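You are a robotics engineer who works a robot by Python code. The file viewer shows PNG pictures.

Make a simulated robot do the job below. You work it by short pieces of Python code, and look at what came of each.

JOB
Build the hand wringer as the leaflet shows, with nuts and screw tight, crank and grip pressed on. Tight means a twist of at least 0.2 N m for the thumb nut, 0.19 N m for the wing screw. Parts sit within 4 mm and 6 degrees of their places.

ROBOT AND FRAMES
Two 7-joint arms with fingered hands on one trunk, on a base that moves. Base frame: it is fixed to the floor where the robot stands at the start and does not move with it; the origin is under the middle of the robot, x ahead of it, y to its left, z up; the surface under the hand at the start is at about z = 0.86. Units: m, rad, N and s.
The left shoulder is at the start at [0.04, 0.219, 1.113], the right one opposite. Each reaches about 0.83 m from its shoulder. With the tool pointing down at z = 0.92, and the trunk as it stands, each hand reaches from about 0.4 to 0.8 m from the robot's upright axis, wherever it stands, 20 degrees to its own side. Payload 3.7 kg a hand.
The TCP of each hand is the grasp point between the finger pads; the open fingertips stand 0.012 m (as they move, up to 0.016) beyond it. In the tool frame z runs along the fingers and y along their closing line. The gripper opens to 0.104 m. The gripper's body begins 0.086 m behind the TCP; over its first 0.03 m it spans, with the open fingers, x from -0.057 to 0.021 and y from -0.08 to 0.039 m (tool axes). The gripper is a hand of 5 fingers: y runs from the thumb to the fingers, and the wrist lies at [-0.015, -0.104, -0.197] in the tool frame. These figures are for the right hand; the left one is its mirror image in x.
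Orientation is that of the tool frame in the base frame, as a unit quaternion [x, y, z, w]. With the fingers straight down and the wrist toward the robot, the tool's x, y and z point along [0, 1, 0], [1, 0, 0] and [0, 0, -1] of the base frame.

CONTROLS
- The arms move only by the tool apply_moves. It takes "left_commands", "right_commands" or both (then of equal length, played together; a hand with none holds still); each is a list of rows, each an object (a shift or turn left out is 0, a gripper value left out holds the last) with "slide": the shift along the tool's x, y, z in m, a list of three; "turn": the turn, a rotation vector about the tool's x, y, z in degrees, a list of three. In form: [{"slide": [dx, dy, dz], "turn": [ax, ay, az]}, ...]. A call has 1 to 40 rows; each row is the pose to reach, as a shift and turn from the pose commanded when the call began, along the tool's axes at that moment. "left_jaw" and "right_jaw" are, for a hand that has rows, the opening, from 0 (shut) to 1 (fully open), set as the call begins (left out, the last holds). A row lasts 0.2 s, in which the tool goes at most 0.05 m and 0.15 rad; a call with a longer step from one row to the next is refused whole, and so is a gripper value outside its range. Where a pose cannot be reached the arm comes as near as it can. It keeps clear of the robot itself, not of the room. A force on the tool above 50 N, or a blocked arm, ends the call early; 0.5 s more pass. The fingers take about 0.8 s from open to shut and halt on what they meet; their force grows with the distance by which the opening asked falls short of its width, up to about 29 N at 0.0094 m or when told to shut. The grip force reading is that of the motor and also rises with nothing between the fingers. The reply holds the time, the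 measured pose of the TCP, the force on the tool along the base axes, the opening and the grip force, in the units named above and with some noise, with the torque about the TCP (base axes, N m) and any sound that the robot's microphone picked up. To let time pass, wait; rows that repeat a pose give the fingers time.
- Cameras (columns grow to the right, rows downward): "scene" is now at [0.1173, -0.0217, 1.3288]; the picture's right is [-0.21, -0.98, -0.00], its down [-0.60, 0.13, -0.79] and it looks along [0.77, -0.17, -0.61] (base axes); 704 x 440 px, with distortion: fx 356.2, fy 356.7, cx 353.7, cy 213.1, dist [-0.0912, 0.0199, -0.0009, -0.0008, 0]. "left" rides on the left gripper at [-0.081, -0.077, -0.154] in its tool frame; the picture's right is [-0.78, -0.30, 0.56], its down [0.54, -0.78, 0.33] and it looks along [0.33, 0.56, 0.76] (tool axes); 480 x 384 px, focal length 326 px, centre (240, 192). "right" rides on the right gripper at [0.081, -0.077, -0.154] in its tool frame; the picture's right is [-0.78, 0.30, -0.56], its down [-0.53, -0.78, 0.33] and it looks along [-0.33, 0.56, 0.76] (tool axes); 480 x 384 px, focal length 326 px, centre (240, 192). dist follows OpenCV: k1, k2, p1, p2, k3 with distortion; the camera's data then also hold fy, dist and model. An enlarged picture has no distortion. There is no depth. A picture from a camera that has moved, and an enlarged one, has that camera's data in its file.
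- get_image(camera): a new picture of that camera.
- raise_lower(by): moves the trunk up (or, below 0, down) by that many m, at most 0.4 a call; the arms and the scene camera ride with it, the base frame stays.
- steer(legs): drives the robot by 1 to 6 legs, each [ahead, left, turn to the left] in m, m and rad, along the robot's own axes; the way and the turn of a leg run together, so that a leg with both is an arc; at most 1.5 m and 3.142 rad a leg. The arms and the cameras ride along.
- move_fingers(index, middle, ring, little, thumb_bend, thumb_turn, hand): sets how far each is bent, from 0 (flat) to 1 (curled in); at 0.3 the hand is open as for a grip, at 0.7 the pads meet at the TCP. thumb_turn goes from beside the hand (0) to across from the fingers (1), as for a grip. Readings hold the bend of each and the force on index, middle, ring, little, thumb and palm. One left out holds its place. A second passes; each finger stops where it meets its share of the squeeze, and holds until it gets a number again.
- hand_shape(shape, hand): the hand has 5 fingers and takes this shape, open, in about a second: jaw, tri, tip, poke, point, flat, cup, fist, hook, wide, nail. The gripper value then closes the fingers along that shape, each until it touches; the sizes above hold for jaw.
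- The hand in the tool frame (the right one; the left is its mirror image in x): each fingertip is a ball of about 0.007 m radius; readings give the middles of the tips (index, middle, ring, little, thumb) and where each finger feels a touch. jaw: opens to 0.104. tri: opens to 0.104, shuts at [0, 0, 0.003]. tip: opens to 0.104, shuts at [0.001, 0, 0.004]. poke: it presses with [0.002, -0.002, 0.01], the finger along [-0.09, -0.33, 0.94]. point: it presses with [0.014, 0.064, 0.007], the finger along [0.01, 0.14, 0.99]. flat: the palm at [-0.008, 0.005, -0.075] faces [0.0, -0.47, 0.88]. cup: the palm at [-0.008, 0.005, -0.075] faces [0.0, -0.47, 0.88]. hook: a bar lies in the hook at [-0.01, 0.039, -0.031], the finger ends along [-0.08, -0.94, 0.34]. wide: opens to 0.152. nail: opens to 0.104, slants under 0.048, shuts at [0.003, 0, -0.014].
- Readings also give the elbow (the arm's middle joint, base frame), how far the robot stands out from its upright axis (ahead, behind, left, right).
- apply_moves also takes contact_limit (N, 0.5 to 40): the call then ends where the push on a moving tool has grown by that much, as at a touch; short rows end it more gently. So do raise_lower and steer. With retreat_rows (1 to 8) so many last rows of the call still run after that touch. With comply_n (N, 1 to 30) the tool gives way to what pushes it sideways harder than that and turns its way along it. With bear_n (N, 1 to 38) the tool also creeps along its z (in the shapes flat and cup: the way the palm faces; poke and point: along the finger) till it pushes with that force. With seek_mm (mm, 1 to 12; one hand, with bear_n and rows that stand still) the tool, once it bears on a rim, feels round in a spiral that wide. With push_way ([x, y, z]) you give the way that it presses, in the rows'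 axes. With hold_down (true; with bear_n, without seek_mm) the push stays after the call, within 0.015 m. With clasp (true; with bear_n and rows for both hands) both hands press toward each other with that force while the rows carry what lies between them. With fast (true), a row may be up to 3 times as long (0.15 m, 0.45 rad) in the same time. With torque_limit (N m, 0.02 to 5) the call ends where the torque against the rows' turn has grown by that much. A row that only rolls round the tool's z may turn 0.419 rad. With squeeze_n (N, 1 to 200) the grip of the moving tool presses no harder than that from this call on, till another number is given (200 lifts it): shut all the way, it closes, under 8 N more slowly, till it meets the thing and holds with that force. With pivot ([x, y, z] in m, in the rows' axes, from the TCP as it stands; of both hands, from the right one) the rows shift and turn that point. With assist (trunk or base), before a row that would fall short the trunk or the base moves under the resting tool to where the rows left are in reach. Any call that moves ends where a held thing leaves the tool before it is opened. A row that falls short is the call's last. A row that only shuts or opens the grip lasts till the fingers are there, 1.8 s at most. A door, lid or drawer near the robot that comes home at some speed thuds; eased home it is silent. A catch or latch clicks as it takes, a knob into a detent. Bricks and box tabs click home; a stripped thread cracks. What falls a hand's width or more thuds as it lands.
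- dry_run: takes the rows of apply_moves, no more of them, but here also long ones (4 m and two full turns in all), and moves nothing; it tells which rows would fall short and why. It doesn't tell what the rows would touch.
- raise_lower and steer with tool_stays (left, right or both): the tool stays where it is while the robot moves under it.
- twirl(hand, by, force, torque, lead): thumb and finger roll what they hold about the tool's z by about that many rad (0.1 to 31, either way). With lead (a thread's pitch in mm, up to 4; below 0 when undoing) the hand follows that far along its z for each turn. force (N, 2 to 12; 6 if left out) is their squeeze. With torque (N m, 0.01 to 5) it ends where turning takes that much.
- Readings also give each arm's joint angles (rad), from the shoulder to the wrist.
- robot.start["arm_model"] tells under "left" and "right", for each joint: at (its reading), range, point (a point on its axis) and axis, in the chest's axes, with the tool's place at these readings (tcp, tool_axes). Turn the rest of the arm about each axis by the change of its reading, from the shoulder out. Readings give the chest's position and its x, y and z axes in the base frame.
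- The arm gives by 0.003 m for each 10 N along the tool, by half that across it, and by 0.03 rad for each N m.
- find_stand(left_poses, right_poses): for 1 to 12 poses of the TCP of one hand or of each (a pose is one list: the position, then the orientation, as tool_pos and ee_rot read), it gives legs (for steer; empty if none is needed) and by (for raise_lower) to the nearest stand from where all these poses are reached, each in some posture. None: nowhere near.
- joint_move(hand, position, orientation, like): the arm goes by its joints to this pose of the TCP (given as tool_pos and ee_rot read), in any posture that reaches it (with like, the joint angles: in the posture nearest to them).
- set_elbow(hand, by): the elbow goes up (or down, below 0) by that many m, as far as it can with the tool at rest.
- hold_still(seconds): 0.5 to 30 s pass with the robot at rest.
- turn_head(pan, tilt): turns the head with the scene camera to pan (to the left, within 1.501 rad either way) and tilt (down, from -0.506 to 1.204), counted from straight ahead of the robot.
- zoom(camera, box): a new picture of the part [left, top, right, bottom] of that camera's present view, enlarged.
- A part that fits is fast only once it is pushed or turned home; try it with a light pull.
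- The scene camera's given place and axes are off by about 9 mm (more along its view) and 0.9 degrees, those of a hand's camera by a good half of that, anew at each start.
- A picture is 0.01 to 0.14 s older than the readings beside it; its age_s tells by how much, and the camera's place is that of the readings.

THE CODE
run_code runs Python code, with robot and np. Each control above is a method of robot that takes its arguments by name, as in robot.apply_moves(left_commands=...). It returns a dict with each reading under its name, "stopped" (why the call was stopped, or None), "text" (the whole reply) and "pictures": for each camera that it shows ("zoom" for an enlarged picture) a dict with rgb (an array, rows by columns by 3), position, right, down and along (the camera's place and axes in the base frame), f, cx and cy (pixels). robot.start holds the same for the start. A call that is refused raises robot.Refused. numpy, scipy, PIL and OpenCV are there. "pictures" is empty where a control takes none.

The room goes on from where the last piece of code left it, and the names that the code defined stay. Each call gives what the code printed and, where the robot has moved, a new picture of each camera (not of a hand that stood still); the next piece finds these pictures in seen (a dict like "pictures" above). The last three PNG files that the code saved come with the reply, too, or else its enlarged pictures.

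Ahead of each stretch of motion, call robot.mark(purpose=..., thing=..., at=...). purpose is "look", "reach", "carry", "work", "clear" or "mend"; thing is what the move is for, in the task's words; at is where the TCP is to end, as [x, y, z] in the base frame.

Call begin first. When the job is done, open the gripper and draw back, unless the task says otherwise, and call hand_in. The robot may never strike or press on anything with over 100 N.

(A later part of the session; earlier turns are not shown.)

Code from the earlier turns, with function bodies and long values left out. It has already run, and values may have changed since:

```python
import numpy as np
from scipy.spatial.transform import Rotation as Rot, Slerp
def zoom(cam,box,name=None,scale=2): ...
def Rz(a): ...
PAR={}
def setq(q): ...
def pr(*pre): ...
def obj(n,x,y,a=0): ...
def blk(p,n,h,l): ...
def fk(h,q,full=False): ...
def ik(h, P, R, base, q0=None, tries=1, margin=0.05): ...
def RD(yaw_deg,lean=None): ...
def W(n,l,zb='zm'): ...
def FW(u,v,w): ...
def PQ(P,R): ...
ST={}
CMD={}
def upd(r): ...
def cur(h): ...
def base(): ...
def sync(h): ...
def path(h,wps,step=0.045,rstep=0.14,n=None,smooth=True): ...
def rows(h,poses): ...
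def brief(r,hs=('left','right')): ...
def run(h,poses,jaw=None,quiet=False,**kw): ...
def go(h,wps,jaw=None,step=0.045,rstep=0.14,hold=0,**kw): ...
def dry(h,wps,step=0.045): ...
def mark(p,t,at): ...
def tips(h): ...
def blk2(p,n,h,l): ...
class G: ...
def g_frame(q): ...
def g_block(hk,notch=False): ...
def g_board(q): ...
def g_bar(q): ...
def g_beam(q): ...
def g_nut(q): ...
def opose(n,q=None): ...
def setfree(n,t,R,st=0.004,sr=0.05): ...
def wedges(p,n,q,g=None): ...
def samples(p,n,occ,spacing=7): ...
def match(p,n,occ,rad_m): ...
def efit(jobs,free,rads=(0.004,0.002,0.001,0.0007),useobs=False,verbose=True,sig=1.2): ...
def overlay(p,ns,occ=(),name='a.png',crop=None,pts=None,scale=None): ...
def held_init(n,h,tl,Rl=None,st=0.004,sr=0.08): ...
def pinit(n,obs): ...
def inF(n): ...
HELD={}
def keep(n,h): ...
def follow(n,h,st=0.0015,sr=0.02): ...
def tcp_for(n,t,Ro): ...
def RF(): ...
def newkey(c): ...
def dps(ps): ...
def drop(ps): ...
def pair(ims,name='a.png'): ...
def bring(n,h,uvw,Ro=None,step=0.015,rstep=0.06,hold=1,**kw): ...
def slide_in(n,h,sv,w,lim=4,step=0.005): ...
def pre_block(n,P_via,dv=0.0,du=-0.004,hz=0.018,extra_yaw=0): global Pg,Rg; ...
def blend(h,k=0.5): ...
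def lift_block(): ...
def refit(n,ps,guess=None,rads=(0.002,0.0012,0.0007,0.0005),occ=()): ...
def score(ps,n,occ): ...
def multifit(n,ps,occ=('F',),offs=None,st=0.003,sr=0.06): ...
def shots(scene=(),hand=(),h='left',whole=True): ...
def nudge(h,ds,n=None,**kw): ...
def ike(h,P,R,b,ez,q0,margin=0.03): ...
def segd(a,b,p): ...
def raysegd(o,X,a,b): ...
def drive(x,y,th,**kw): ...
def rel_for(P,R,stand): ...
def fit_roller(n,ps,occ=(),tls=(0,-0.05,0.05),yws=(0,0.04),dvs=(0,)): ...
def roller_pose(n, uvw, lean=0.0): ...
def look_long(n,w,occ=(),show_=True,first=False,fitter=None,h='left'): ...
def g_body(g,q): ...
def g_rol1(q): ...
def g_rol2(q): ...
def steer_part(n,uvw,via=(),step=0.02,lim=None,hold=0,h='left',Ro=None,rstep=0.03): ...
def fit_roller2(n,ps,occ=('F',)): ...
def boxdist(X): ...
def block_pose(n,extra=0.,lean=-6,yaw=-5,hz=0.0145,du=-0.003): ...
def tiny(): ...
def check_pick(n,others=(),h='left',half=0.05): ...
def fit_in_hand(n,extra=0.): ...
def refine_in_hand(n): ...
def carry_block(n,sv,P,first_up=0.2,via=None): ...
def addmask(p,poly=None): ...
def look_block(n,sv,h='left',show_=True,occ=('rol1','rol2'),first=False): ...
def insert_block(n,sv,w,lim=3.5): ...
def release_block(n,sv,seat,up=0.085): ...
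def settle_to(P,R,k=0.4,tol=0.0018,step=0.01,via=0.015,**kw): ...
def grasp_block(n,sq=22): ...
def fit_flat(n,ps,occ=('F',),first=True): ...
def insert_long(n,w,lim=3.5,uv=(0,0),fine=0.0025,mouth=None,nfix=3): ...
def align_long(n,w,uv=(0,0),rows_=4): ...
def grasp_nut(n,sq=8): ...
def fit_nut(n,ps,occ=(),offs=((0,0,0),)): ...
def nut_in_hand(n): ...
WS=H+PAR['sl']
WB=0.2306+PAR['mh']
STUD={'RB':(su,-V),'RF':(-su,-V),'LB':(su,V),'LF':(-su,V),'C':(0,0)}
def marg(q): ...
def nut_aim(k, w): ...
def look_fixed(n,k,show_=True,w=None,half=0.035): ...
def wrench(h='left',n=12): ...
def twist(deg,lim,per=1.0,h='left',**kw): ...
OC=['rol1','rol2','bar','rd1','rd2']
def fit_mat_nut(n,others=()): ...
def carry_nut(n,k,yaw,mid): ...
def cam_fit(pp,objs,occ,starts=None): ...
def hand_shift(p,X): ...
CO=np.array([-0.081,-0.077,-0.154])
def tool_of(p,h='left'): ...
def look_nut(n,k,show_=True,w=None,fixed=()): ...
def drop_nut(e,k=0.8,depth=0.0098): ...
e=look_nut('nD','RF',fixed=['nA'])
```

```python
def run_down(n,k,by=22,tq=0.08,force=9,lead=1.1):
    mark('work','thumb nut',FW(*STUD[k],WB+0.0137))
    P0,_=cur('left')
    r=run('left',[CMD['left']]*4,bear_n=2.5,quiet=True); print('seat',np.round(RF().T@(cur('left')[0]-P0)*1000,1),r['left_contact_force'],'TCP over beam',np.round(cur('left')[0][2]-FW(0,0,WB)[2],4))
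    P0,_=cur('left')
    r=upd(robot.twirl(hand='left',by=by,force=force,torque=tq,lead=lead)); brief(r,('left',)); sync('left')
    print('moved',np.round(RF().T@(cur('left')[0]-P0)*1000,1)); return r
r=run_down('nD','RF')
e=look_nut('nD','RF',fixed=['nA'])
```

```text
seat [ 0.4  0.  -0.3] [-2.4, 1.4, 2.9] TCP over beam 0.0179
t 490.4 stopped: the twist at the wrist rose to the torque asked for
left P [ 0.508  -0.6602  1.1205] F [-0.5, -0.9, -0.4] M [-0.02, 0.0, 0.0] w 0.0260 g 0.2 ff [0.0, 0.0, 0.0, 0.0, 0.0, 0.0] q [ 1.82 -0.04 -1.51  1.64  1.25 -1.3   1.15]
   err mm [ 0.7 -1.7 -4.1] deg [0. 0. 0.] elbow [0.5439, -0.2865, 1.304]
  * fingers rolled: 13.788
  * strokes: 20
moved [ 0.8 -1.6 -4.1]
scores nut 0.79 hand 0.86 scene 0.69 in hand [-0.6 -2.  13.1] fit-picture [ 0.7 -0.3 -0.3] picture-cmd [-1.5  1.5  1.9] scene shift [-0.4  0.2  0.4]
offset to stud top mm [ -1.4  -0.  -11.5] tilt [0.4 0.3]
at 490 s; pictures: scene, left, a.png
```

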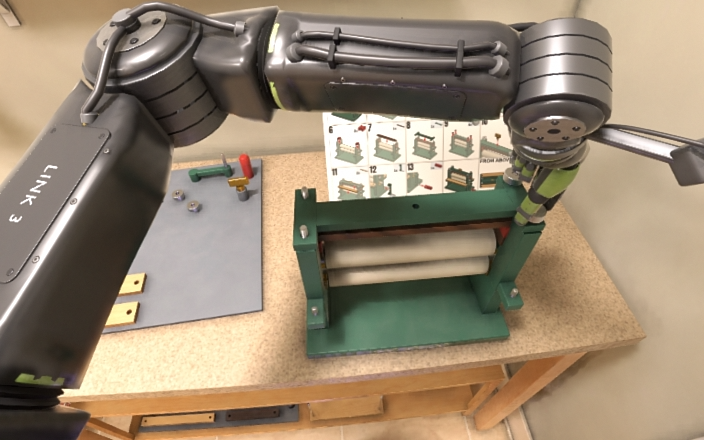

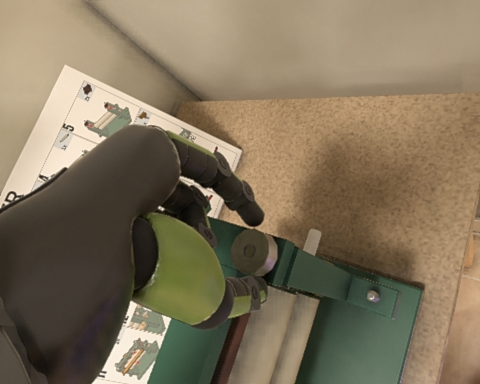

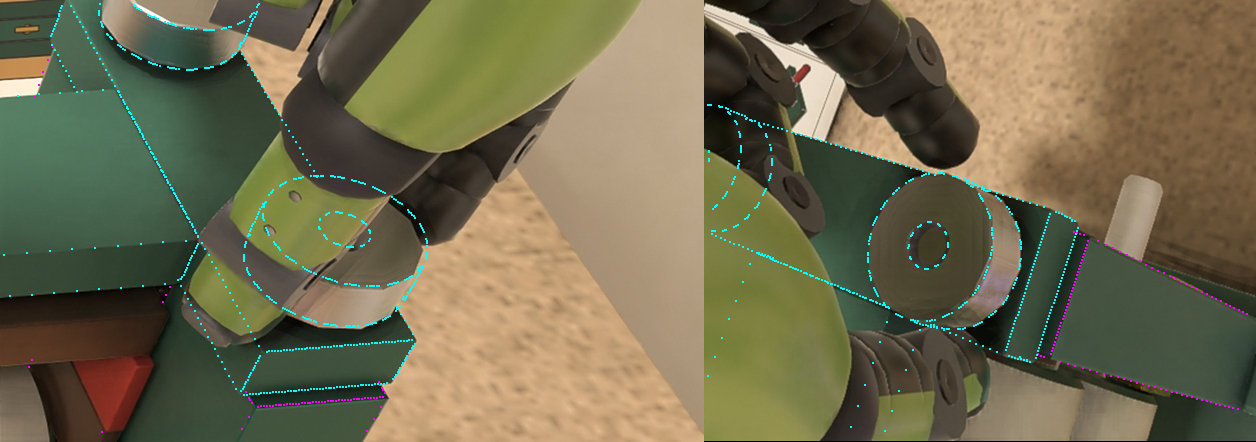

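```python
def look_on(n,k,fixed=(),show_=True):
    """nut known to be on stud k: fit its height, and the TCP's offset"""
    ps=shots(scene=[(FW(*STUD[k],WS),0.035),(FW(0,0,0.2),0.16)],hand=[(180,175,350,311),(0,0,480,384)]); setq(PAR)
    setfree(n,FW(*STUD[k],WB+0.0005),np.eye(3),(0.0002,0.0002,0.002),0.002)
    P,R=tool_of(ps[2])
    for p in ps[2:]: addmask(p)
    s1=cam_fit(ps[2:],['F','beam']+list(fixed),OC+[n]); s0=cam_fit(ps[:2],['F','beam']+list(fixed),OC+[n],[(0,0)])
    for p in ps: p.pop('mask',None)
    efit([(ps[2],[n],[])],[n+'_d*'],rads=(0.0015,0.001,0.0006,0.0005),verbose=False); sc=score([ps[2]],n,[])
    d=RF().T@(hand_shift(ps[3],P)-FW(*STUD[k],WB))
    print('scores %.2f %.2f %.2f'%(sc,s1,s0),'gap under nut mm',np.round((inF(n)[0][2]-WB)*1000,1),'TCP-stud',np.round(d*1000,1),'readings',np.round(RF().T@(cur('left')[0]-FW(*STUD[k],WB))*1000,1))
    if show_: pair([overlay(ps[0],['F','beam',n]+list(fixed),OC,name=None,scale=1),overlay(ps[2],['F','beam',n]+list(fixed),OC,name=None,scale=1.15)],'a.png')
    drop(ps); return d
d=look_on('nD','RF',['nA'],False)
def tri_grip(n,k,d):
    r=upd(robot.hand_shape(shape='tri',hand='left'))
    tgt=-RF().T@CMD['left'][1]@np.array([0,0.0003,0])+[0,0,0.014]
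    c=0.8*(tgt-d)
    r=nudge('left',[c*0.5,c,c],jaw=0.0,squeeze_n=200); print(r['left_fingertips'])
tri_grip('nD','RF',d)
pz=zoom('left',[180,175,350,311],'a.png',scale=1.5)
```

```text
scores 0.73 0.87 0.66 gap under nut mm 0.3 TCP-stud [ 0.3 -1.  15.4] readings [ 1.1 -2.3 13.8]
t 495.8 stopped: None
left P [ 0.5102 -0.6491  1.1213] F [0.9, 15.8, 2.5] M [0.06, 0.04, -0.01] w 0.0096 g 28.9 ff [6.5, 0.0, 0.0, 0.0, 27.9, 0.1] q [ 1.82 -0.03 -1.52  1.65  1.25 -1.31  1.14]
   err mm [ 2.6 10.1  1.9] deg [0.36 0.01 0.25] elbow [0.5454, -0.2828, 1.3053]
  * left_touch: [[-0.0081, 0.0184, 0.0028], -, -, -, [-0.0003, -0.0068, 0.0008]]
  * left joints allow a turn about the tool's z of: [2.094, -1.047]
[[-0.0076, 0.0231, 0.0031], [0.0097, -0.009, -0.0009], [0.0248, -0.0056, -0.0641], [0.0363, -0.006, -0.0709], [-0.0002, -0.0095, 0.0012]]
at 496 s; pictures: scene, left, a.png
```

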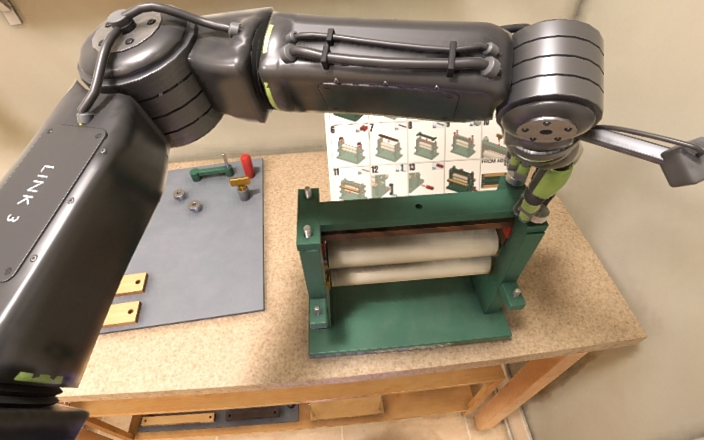

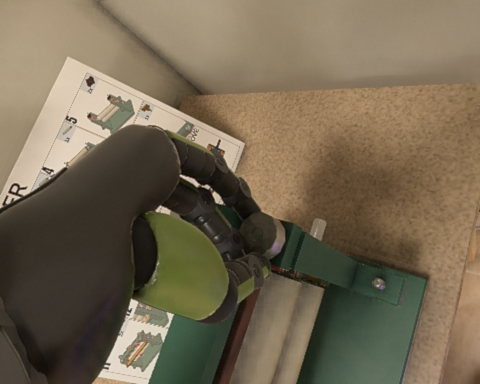

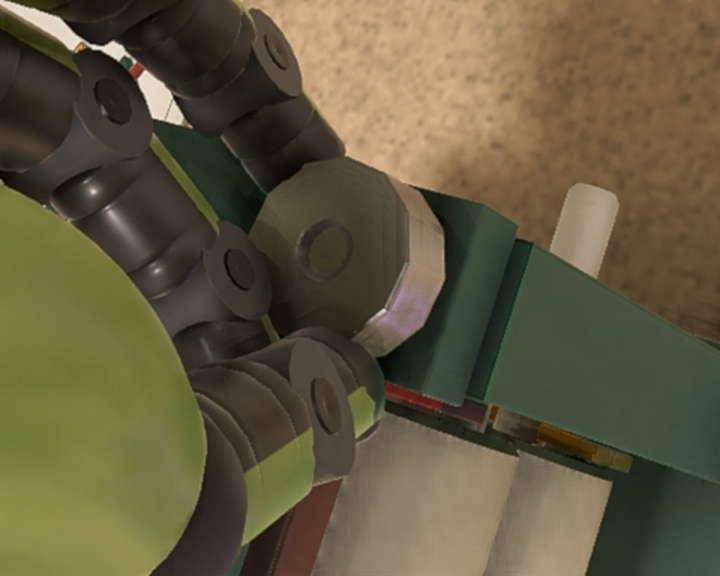

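```python
mark('mend','thumb nut',FW(*STUD['RF'],WB+0.014))
Pc0,Rc0=CMD['left']; P,R=cur('left')
r=run('left',[((P+Pc0)/2,Rc0),((P+Pc0)/2,Rc0),((P+Pc0)/2,Rc0),(Pc0,Rc0),(Pc0,Rc0),(Pc0,Rc0)],jaw=0.40); print(r['left_fingertips'])
def frame_shift(verbose=True):
    ps=shots(scene=[(FW(0,0,0.12),0.19),(FW(-0.05,0.1,0.03),0.1),(FW(-0.05,-0.1,0.03),0.1)])
    cam_fit(ps,['F','beam'],OC,[(0,0)])
    print('scene correction at frame corners mm',[np.round((hand_shift(ps[0],X)-X)*1000,1).tolist() for X in (FW(-0.08,0.16,0),FW(-0.08,-0.16,0),FW(0,0,0.24))])
    overlay(ps[0],['F','beam'],OC,name='b.png',scale=1.5); drop(ps)
frame_shift()
d=look_on('nD','RF',['nA'])
```

```text
t 498.2 stopped: None
left P [ 0.5084 -0.6564  1.1204] F [0.0, 0.2, -0.4] M [0.02, 0.05, 0.03] w 0.0420 g 0.1 ff [0.1, 0.1, 0.0, 0.0, 0.0, 0.0] q [ 1.82 -0.04 -1.51  1.65  1.25 -1.3   1.15]
   err mm [0.8 2.8 1. ] deg [-0.04  0.11  0.  ] elbow [0.542, -0.2854, 1.3081]
  * left_mean force: [-0.22, 0.09, 0.11]
  * right_mean force: [-0.11, 0.01, 0.02]
  * left joints allow a turn about the tool's z of: [2.094, -1.047]
[[-0.0082, 0.0282, 0.0035], [0.0081, 0.028, 0.0042], [0.025, -0.0071, -0.0549], [0.0357, -0.0081, -0.0621], [-0.0001, -0.0293, 0.002]]
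scene correction at frame corners mm [[-0.2, 0.3, 0.6], [-0.2, 0.3, 0.6], [-0.2, 0.3, 0.6]]
scores 0.79 0.85 0.71 gap under nut mm 0.2 TCP-stud [ 0.8  1.7 14.2] readings [ 1.2  1.6 13.7]
at 498 s; pictures: scene, left, b.png, a.png
```

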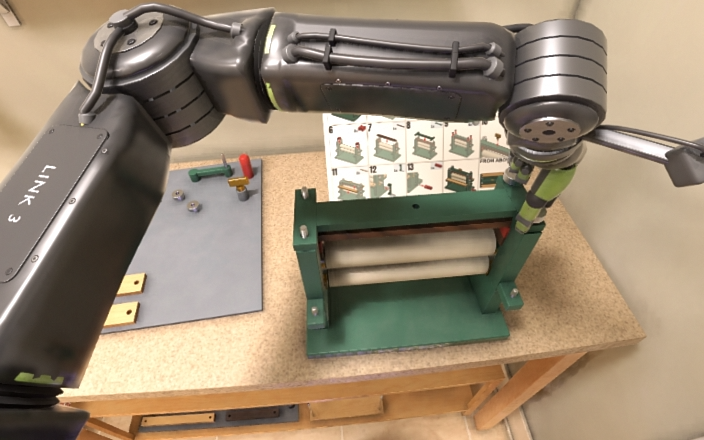

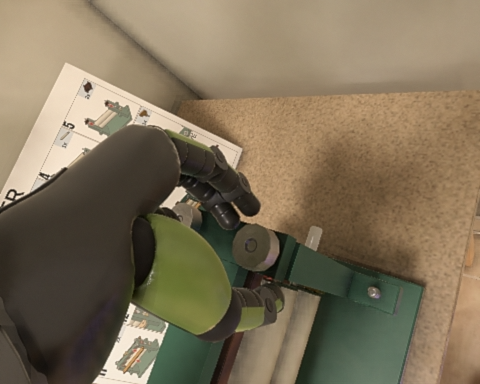

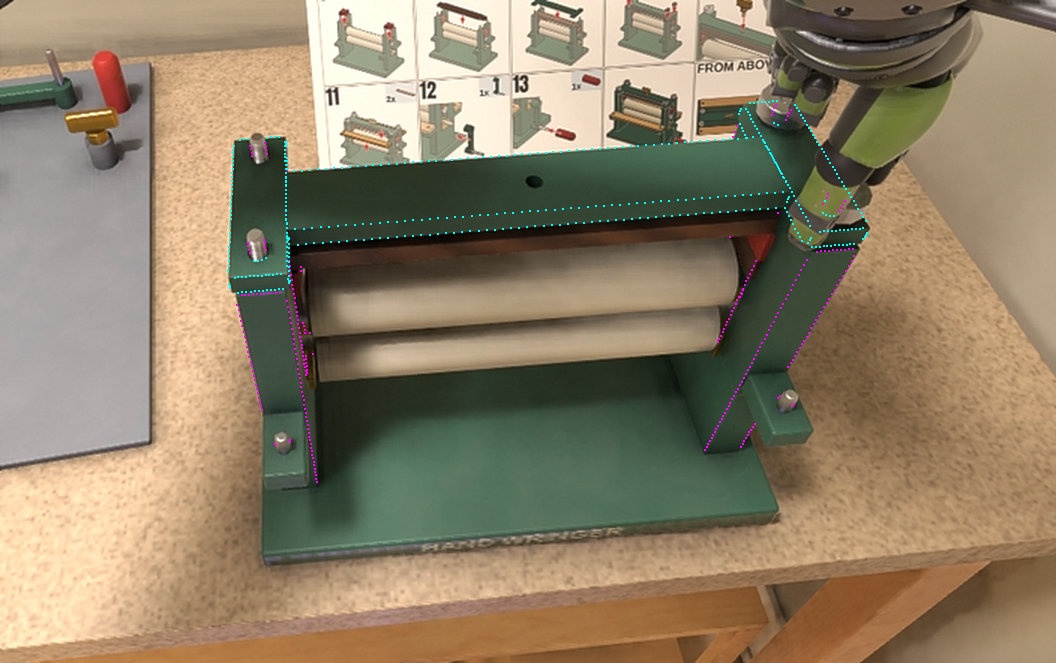

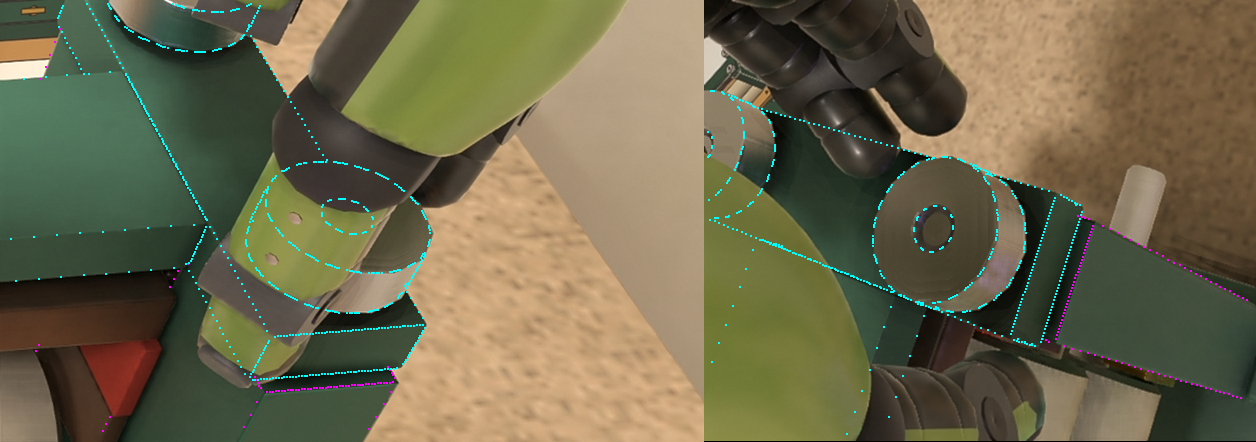

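```python
mark('work','thumb nut',FW(*STUD['RF'],WB+0.014))
r=nudge('left',[[-0.0008,-0.0012,0],[-0.0008,-0.0012,0]],quiet=True)
d=look_on('nD','RF',['nA'],False)
print('nut in tool',np.round(-cur('left')[1].T@RF()@d*1000,1))
```

```text
scores 0.80 0.85 0.70 gap under nut mm 0.4 TCP-stud [-0.8 -0.1 14.5] readings [ 0.2 -0.2 14.3]
nut in tool [ 0.7  0.6 14.5]
at 499 s; pictures: scene, 846_zoom.png, 847_zoom.png, 848_zoom.png
```

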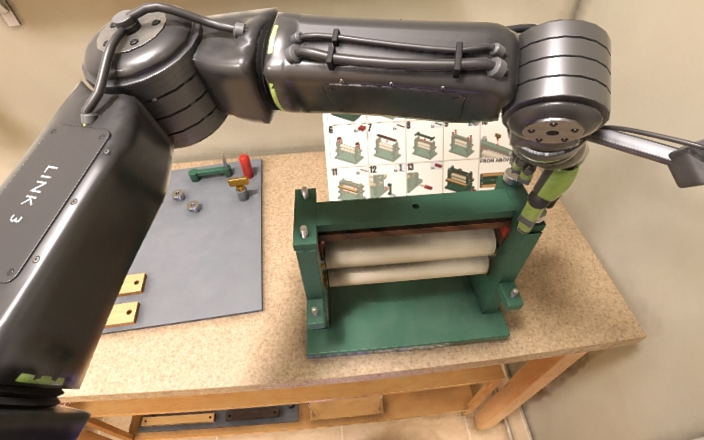

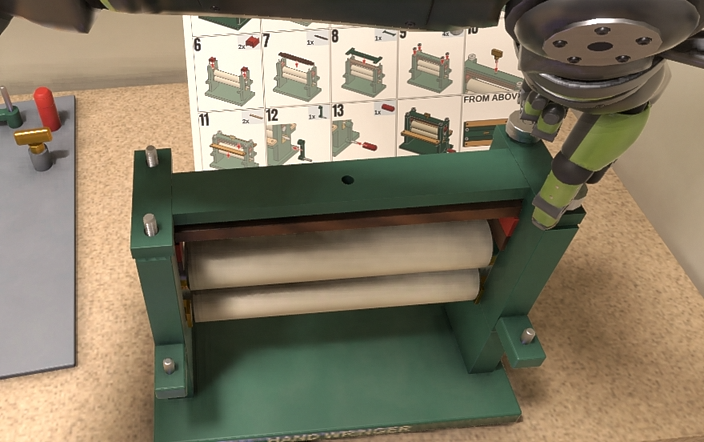

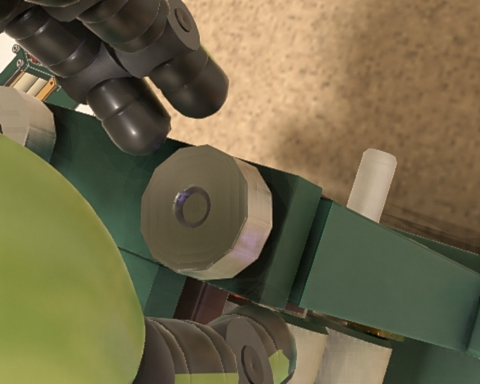

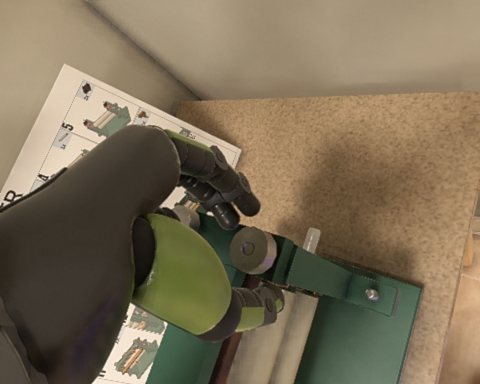

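```python
def firm_and_twist(deg=44,lim=0.28):
    r=run('left',[CMD['left']],jaw=0.0,squeeze_n=10,quiet=True); ff=r['left_finger forces']; print(ff,r['left_fingertips'][:2],r['left_contact_force'])
    ft=np.array(r['left_fingertips'])
    if min(ff[0],ff[1])<1.5 or abs(ft[0,1]-ft[1,1])>0.004: print('uneven'); return
    r=run('left',[CMD['left']]*2,jaw=0.0,squeeze_n=200,quiet=True); ff=r['left_finger forces']; print(ff,r['left_fingertips'][:2],r['left_contact_force'])
    if min(ff[0],ff[1])<6 or np.linalg.norm(r['left_contact_force'])>6: print('uneven'); return
    a=zoom('left',[180,175,350,311],scale=1.3)
    r=twist(deg,lim,per=2.0)
    b=zoom('left',[180,175,350,311],scale=1.3)
    pair([overlay(a,[],name=None),overlay(b,[],name=None)],'a.png'); return r
r=firm_and_twist(40)
```

```text
[4.3, 3.9, 0.0, 0.0, 9.0, 0.1] [[-0.0088, 0.0163, 0.0035], [0.0089, 0.0174, 0.0029]] [-0.6, 2.3, -0.4]
[13.4, 11.3, 0.0, 0.0, 26.3, 0.2] [[-0.0096, 0.0157, 0.0042], [0.0102, 0.0149, 0.0025]] [-0.8, 1.9, -0.6]
t 506.9 stopped: None
left P [ 0.5114 -0.6635  1.1209] F [10.4, -13.8, 1.1] M [-0.09, 0.03, 0.08] w 0.0018 g 29.3 ff [15.0, 0.0, 0.0, 0.1, 0.0, 0.0] q [ 1.68  0.04 -1.4   1.53  1.53 -1.11  0.22]
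   err mm [ 4.7 -3.2  1.5] deg [-0.53 -0.38  0.59] elbow [0.5559, -0.2631, 1.2647]
  * left_touch: [[-0.0069, 0.0079, 0.004], -, -, -, -]
  * left joints allow a turn about the tool's z of: [1.396, -1.745]
turned [-0.6  0.3 39.4] [-0.0064, 0.0115, 0.005] [0.0113, 0.0054, -0.0032]
at 507 s; pictures: scene, left, a.png
```

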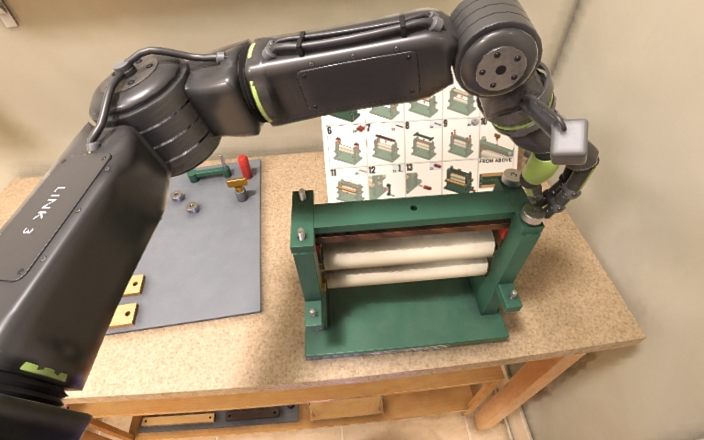

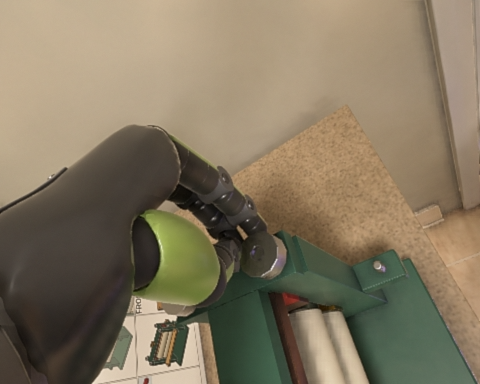

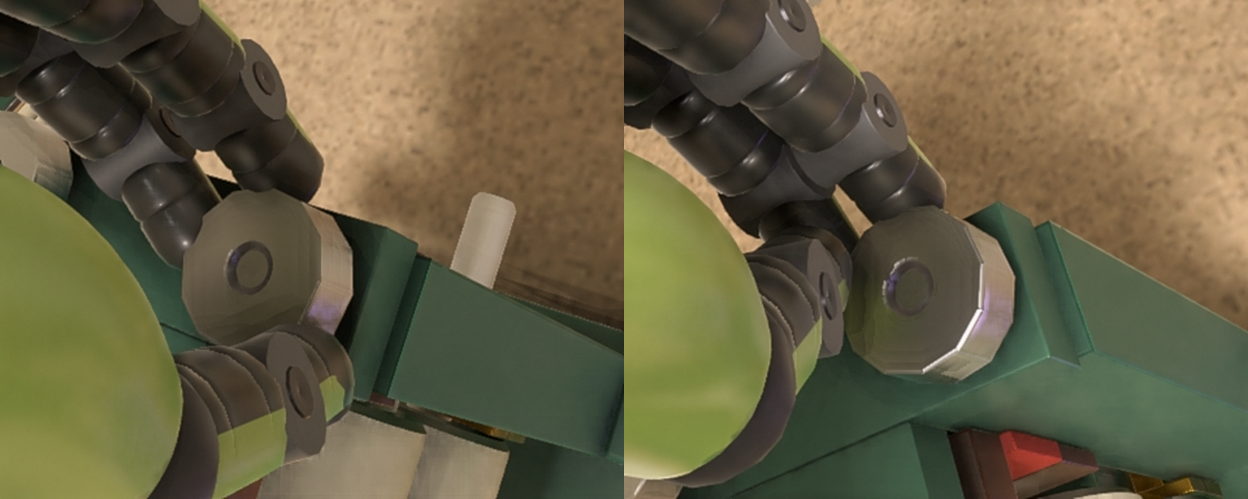

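```python
mark('mend','thumb nut',FW(*STUD['RF'],WB+0.014))
Pc0,Rc0=CMD['left']
r=run('left',[(Pc0,Rc0)]*2,jaw=0.40,quiet=True); print(r['left_contact_force'],r['left_fingertips'])
r=go('left',[(Pc0,RD(-70))],rstep=0.1,hold=2)
frame_shift()
d=look_on('nD','RF',['nA'])
print('nut in tool',np.round(-cur('left')[1].T@RF()@d*1000,1))
```

```text
[0.0, 0.3, 0.7] [[-0.008, 0.0282, 0.004], [0.0081, 0.0283, 0.0046], [0.0246, -0.0065, -0.0559], [0.0364, -0.0093, -0.0618], [-0.0001, -0.0293, 0.0035]]
t 511.2 stopped: None
left P [ 0.5078 -0.6576  1.1206] F [-0.4, 0.9, 0.2] M [0.02, 0.0, -0.02] w 0.0423 g 0.0 ff [0.0, 0.0, 0.0, 0.1, 0.0, 0.0] q [ 1.74  0.03 -1.46  1.63  1.34 -1.17  0.72]
   err mm [1.1 2.7 1.2] deg [-0.13  0.09 -0.08] elbow [0.5553, -0.268, 1.2838]
  * left_mean force: [0.2, -0.16, -0.11]
  * right_mean force: [-0.01, 0.11, 0.19]
  * left joints allow a turn about the tool's z of: [1.745, -1.396]
scene correction at frame corners mm [[-0.1, 0.1, 0.6], [-0.2, 0.1, 0.7], [-0.2, 0.2, 0.6]]
scores 0.69 0.73 0.63 gap under nut mm 0.3 TCP-stud [-1.2  0.9 14.8] readings [ 0.7  0.3 13.9]
nut in tool [ 0.7  1.3 14.8]
at 511 s; pictures: scene, left, b.png, a.png
```

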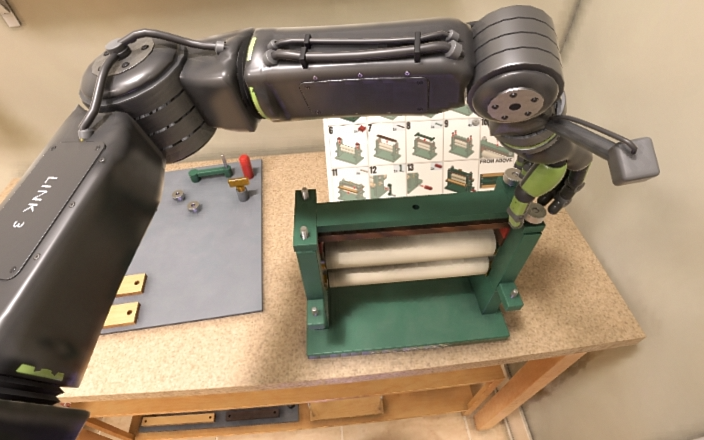

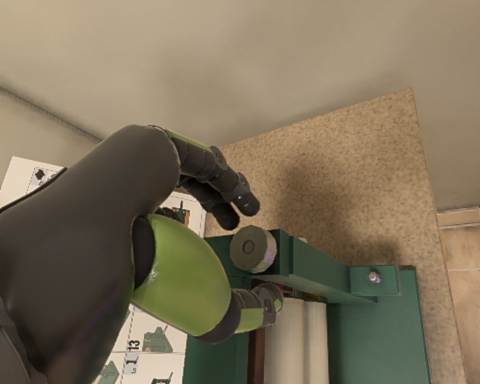

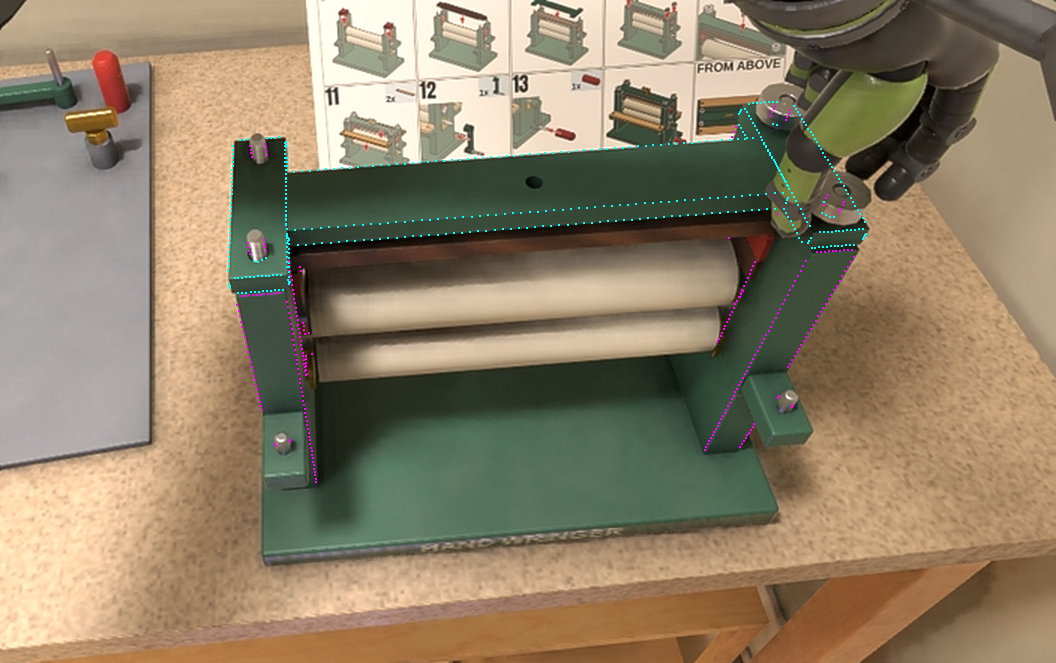

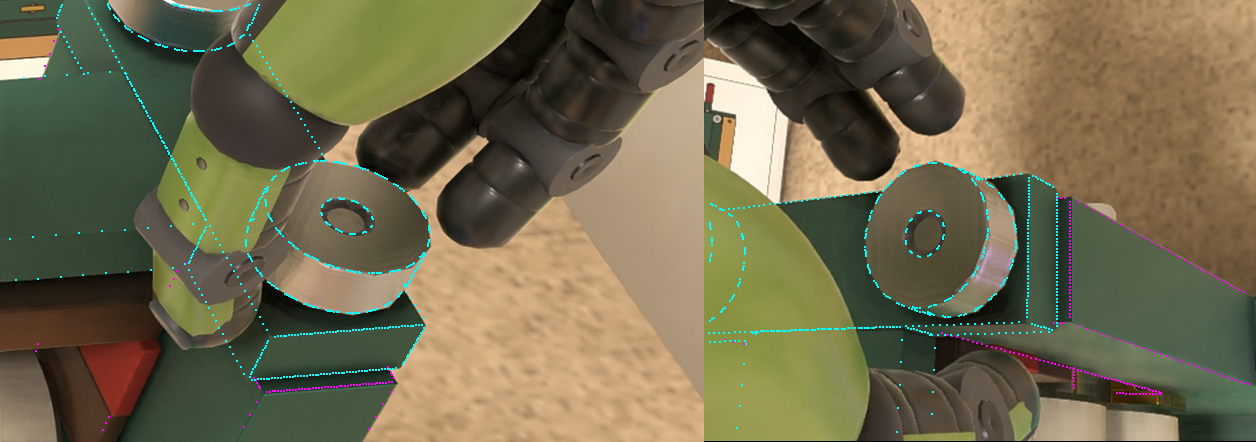

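```python
def twist(deg,lim,per=1.0,h='left',dx=0.0,**kw):
    P,R=CMD[h]; N=int(np.ceil(abs(deg)/per))
    poses=[(P+R@np.array([dx*(i+1)/N,0,0]),R@Rz(np.radians(deg*(i+1)/N))) for i in range(N)]
    R_0=cur(h)[1]
    r=run(h,poses,torque_limit=lim,**kw)
    print('turned',np.round(np.degrees(Rot.from_matrix(R_0.T@cur(h)[1]).as_rotvec()),1),r[h+'_fingertips'][:2],r[h+'_fingertips'][4],'F tool',np.round(cur(h)[1].T@np.array(r[h+'_contact_force']),1))
    return r
def firm_and_twist(deg=16,lim=0.27,per=4.0,dx=-0.001,dz=0.0):
    P,R=CMD['left']
    r=run('left',[(P+[0,0,dz],R)],jaw=0.0,squeeze_n=12,quiet=True); ff=r['left_finger forces']; print(ff,r['left_fingertips'][:2],r['left_contact_force'])
    ft=np.array(r['left_fingertips'])
    if min(ff[0],ff[1])<1.5 or abs(ft[0,1]-ft[1,1])>0.004: print('uneven'); return
    r=run('left',[CMD['left']],jaw=0.0,squeeze_n=200,quiet=True); ff=r['left_finger forces']; print(ff,r['left_fingertips'][:2],r['left_contact_force'],r['left_moment'])
    if min(ff[0],ff[1])<6 or np.linalg.norm(r['left_contact_force'])>6: print('uneven'); return
    a=zoom('left',[180,175,350,311],scale=1.3)
    r=twist(deg,lim,per=per,dx=dx)
    b=zoom('left',[180,175,350,311],scale=1.3)
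    pair([overlay(a,[],name=None),overlay(b,[],name=None)],'a.png'); return r
mark('work','thumb nut',FW(*STUD['RF'],WB+0.0135))
r=firm_and_twist(16,dz=-0.001)
```

```text
[4.2, 5.6, 0.1, 0.1, 8.3, 0.1] [[-0.0088, 0.0162, 0.004], [0.008, 0.0168, 0.0041]] [-0.6, -1.8, 0.2]
[12.2, 19.2, 0.1, 0.0, 27.2, 0.0] [[-0.0112, 0.0135, 0.0039], [0.0063, 0.0157, 0.0038]] [-0.3, -1.7, -0.3] [-0.04, -0.03, 0.06]
t 514.6 stopped: None
left P [ 0.5073 -0.6584  1.1191] F [2.8, -0.1, 0.6] M [0.0, -0.01, 0.16] w 0.0153 g 29.4 ff [11.6, 21.5, 0.0, 0.0, 28.8, 0.0] q [ 1.7   0.04 -1.42  1.56  1.5  -1.11  0.33]
   err mm [1.5 2.2 0.7] deg [ 0.01 -0.23  0.36] elbow [0.5576, -0.2644, 1.2691]
  * left_touch: [[-0.0084, 0.0105, 0.004], [0.0055, 0.0118, 0.0043], -, -, [-0.0041, -0.0133, 0.0017]]
  * left joints allow a turn about the tool's z of: [1.396, -1.571]
turned [ 0.1  0.3 15.7] [[-0.0105, 0.014, 0.0038], [0.0077, 0.0154, 0.0048]] [-0.0074, -0.0167, 0.0016] F tool [ 2.8  0.3 -0.6]
at 515 s; pictures: scene, left, a.png
```

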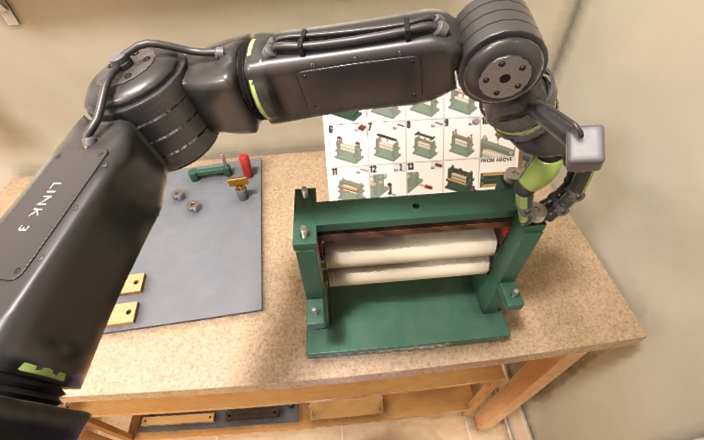

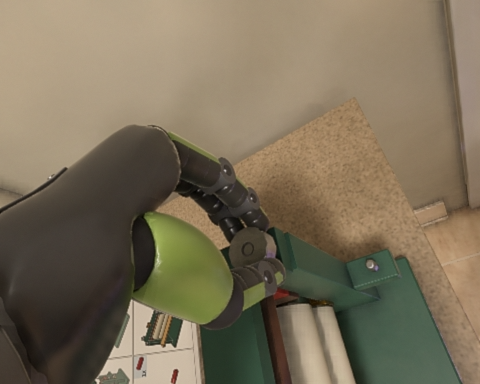

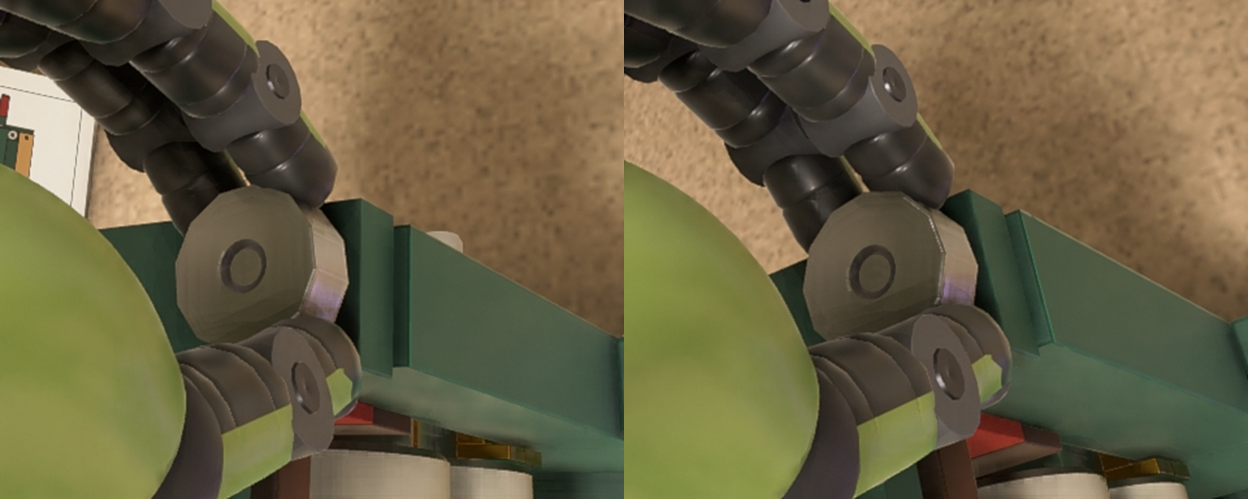

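```python
P,R=CMD['left']
Pc0=P+R@np.array([0.0012,0,0])
r=run('left',[(Pc0,R)]*2,jaw=0.36,quiet=True); print(r['left_contact_force'],r['left_moment'],r['left_fingertips'])
d=look_on('nD','RF',['nA'])
print('nut in tool',np.round(-cur('left')[1].T@RF()@d*1000,1))
```

```text
[0.5, -0.2, -0.8] [0.03, -0.01, -0.02] [[-0.0088, 0.0269, 0.0035], [0.0082, 0.0271, 0.0037], [0.025, -0.0062, -0.0613], [0.0368, -0.0066, -0.0661], [-0.0026, -0.0282, 0.0023]]
scores 0.73 0.57 0.68 gap under nut mm 0.2 TCP-stud [-1.1 -0.2 14.6] readings [-0.2  0.2 14.5]
nut in tool [ 1.1 -0.1 14.6]
at 516 s; pictures: scene, left, a.png
```

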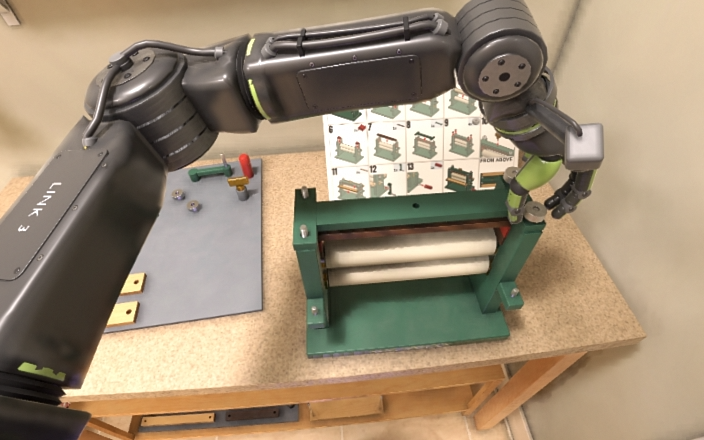

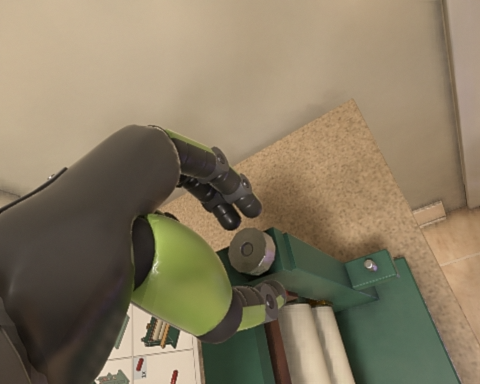

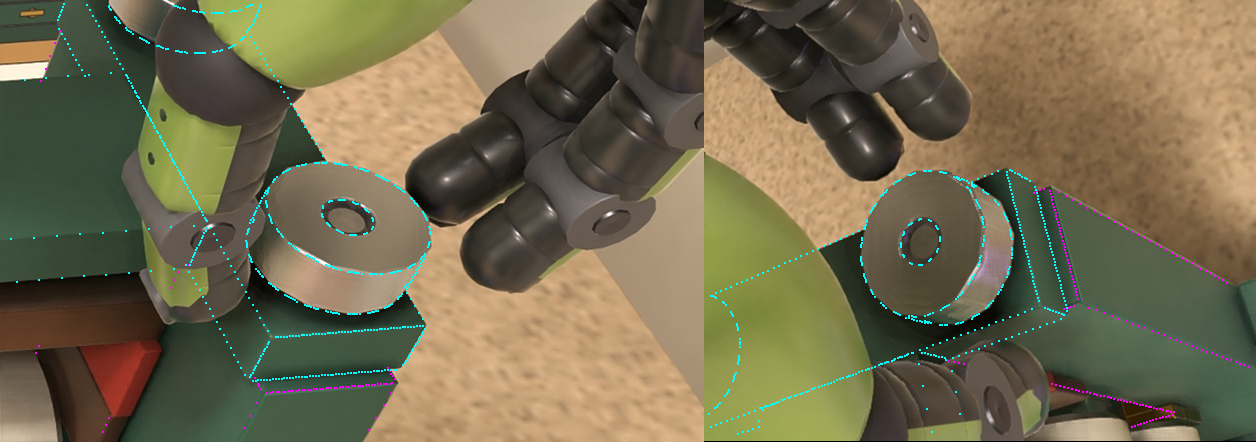

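```python
P,R=CMD['left']
Pc0=P+R@np.array([0.0016,0,0.0005])
r=run('left',[(Pc0,R)]*3,jaw=0.44,quiet=True); print(r['left_moment'],r['left_fingertips'],r['left_bend'])
d=look_on('nD','RF',['nA'],False); print('nut in tool',np.round(-cur('left')[1].T@RF()@d*1000,1))
def grip3():
    r=run('left',[CMD['left']],jaw=0.0,squeeze_n=12,quiet=True); ff=r['left_finger forces']; ft=np.array(r['left_fingertips']); print(ff,ft[[0,1,4]].tolist(),np.round(cur('left')[1].T@r['left_contact_force'],1),r['left_moment'])
    if min(ff[0],ff[1])<1.5 or abs(ft[0,1]-ft[1,1])>0.004: print('uneven'); return False
    r=run('left',[CMD['left']],jaw=0.0,squeeze_n=200,quiet=True); ff=r['left_finger forces']; ft=np.array(r['left_fingertips']); print(ff,ft[[0,1,4]].tolist(),np.round(cur('left')[1].T@r['left_contact_force'],1),r['left_moment'])
    return not(min(ff[0],ff[1])<6 or np.linalg.norm(r['left_contact_force'])>6)
print(grip3())
pz=zoom('left',[180,175,350,311],'a.png',scale=1.3)
```

```text
[-0.01, -0.02, 0.01] [[-0.0088, 0.0297, 0.004], [0.0077, 0.0292, 0.0042], [0.0252, -0.0071, -0.056], [0.0353, -0.0076, -0.0618], [-0.0002, -0.0307, 0.0027]] [0.52, 0.52, 0.95, 0.96, 0.52, 1.0]
scores 0.71 0.53 0.69 gap under nut mm 0.3 TCP-stud [ 0.8  0.5 13.8] readings [ 2.  -0.5 13.5]
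nut in tool [-0.9  0.3 13.8]
[6.4, 6.3, 0.0, 0.1, 10.6, 0.1] [[-0.01, 0.0156, 0.0042], [0.0094, 0.0148, 0.0042], [0.0, -0.0174, 0.0027]] [0.8 2.7 0.1] [-0.04, -0.01, 0.03]
[19.4, 19.6, 0.0, 0.1, 27.5, 0.0] [[-0.0068, 0.0159, 0.0041], [0.007, 0.0138, 0.0041], [-0.0009, -0.0179, 0.0033]] [-0.5  3.2 -0.7] [-0.06, -0.04, -0.1]
True
at 519 s; pictures: scene, left, a.png
```

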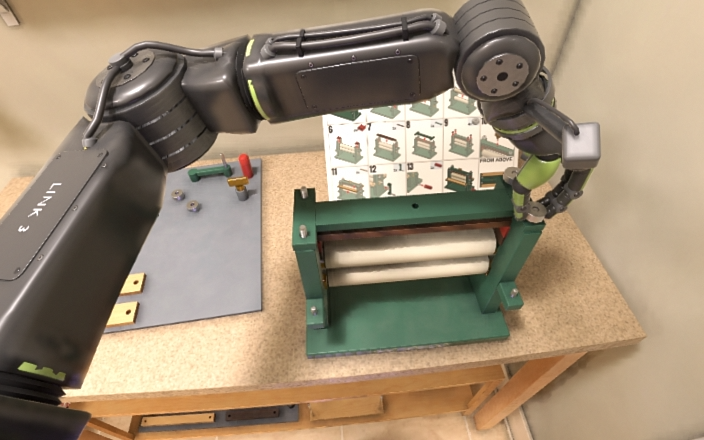

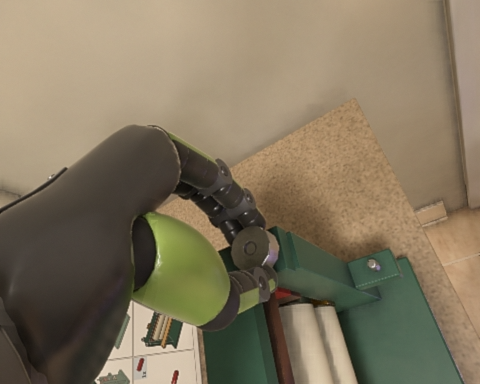

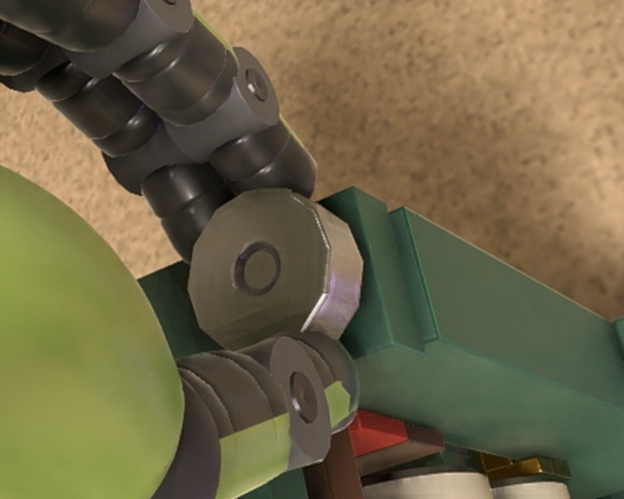

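```python
m=[ST['left_moment'][2]]
r=upd(robot.hold_still(seconds=0.5)); m.append(r['left_moment'][2]); print(m,r['left_fingertips'],r['left_finger forces'])
M0=np.mean(m)
r=twist(14,0.26-M0,per=2.0,dx=-0.002)
pz2=zoom('left',[180,175,350,311],scale=1.3); pair([overlay(pz,[],name=None),overlay(pz2,[],name=None)],'a.png')
```

```text
[-0.1, 0.04] [[-0.0113, 0.0146, 0.0045], [0.007, 0.0138, 0.0041], [0.0248, -0.0049, -0.0652], [0.0364, -0.0056, -0.0694], [-0.0009, -0.0179, 0.0033]] [14.5, 16.7, 0.0, 0.0, 27.1, 0.1]
t 521.6 stopped: None
left P [ 0.5119 -0.66    1.1196] F [7.8, -5.8, 2.1] M [0.04, 0.02, 0.3] w 0.0132 g 29.3 ff [16.6, 25.7, 0.1, 0.0, 30.7, 0.0] q [ 1.64  0.03 -1.36  1.47  1.63 -1.14 -0.02]
   err mm [5.3 0.6 1.7] deg [-0.49 -0.3   0.94] elbow [0.559, -0.2688, 1.2542]
  * left_touch: [[-0.0094, 0.012, 0.0037], [0.0031, 0.0101, 0.0043], -, -, [-0.0047, -0.0134, 0.0026]]
  * left joints allow a turn about the tool's z of: [1.222, -1.92]
turned [-0.5  0.2 13.2] [[-0.0092, 0.016, 0.0043], [0.0065, 0.0129, 0.0041]] [-0.0061, -0.0183, 0.004] F tool [ 8.6  4.5 -2. ]
at 522 s; pictures: scene, left, a.png
```

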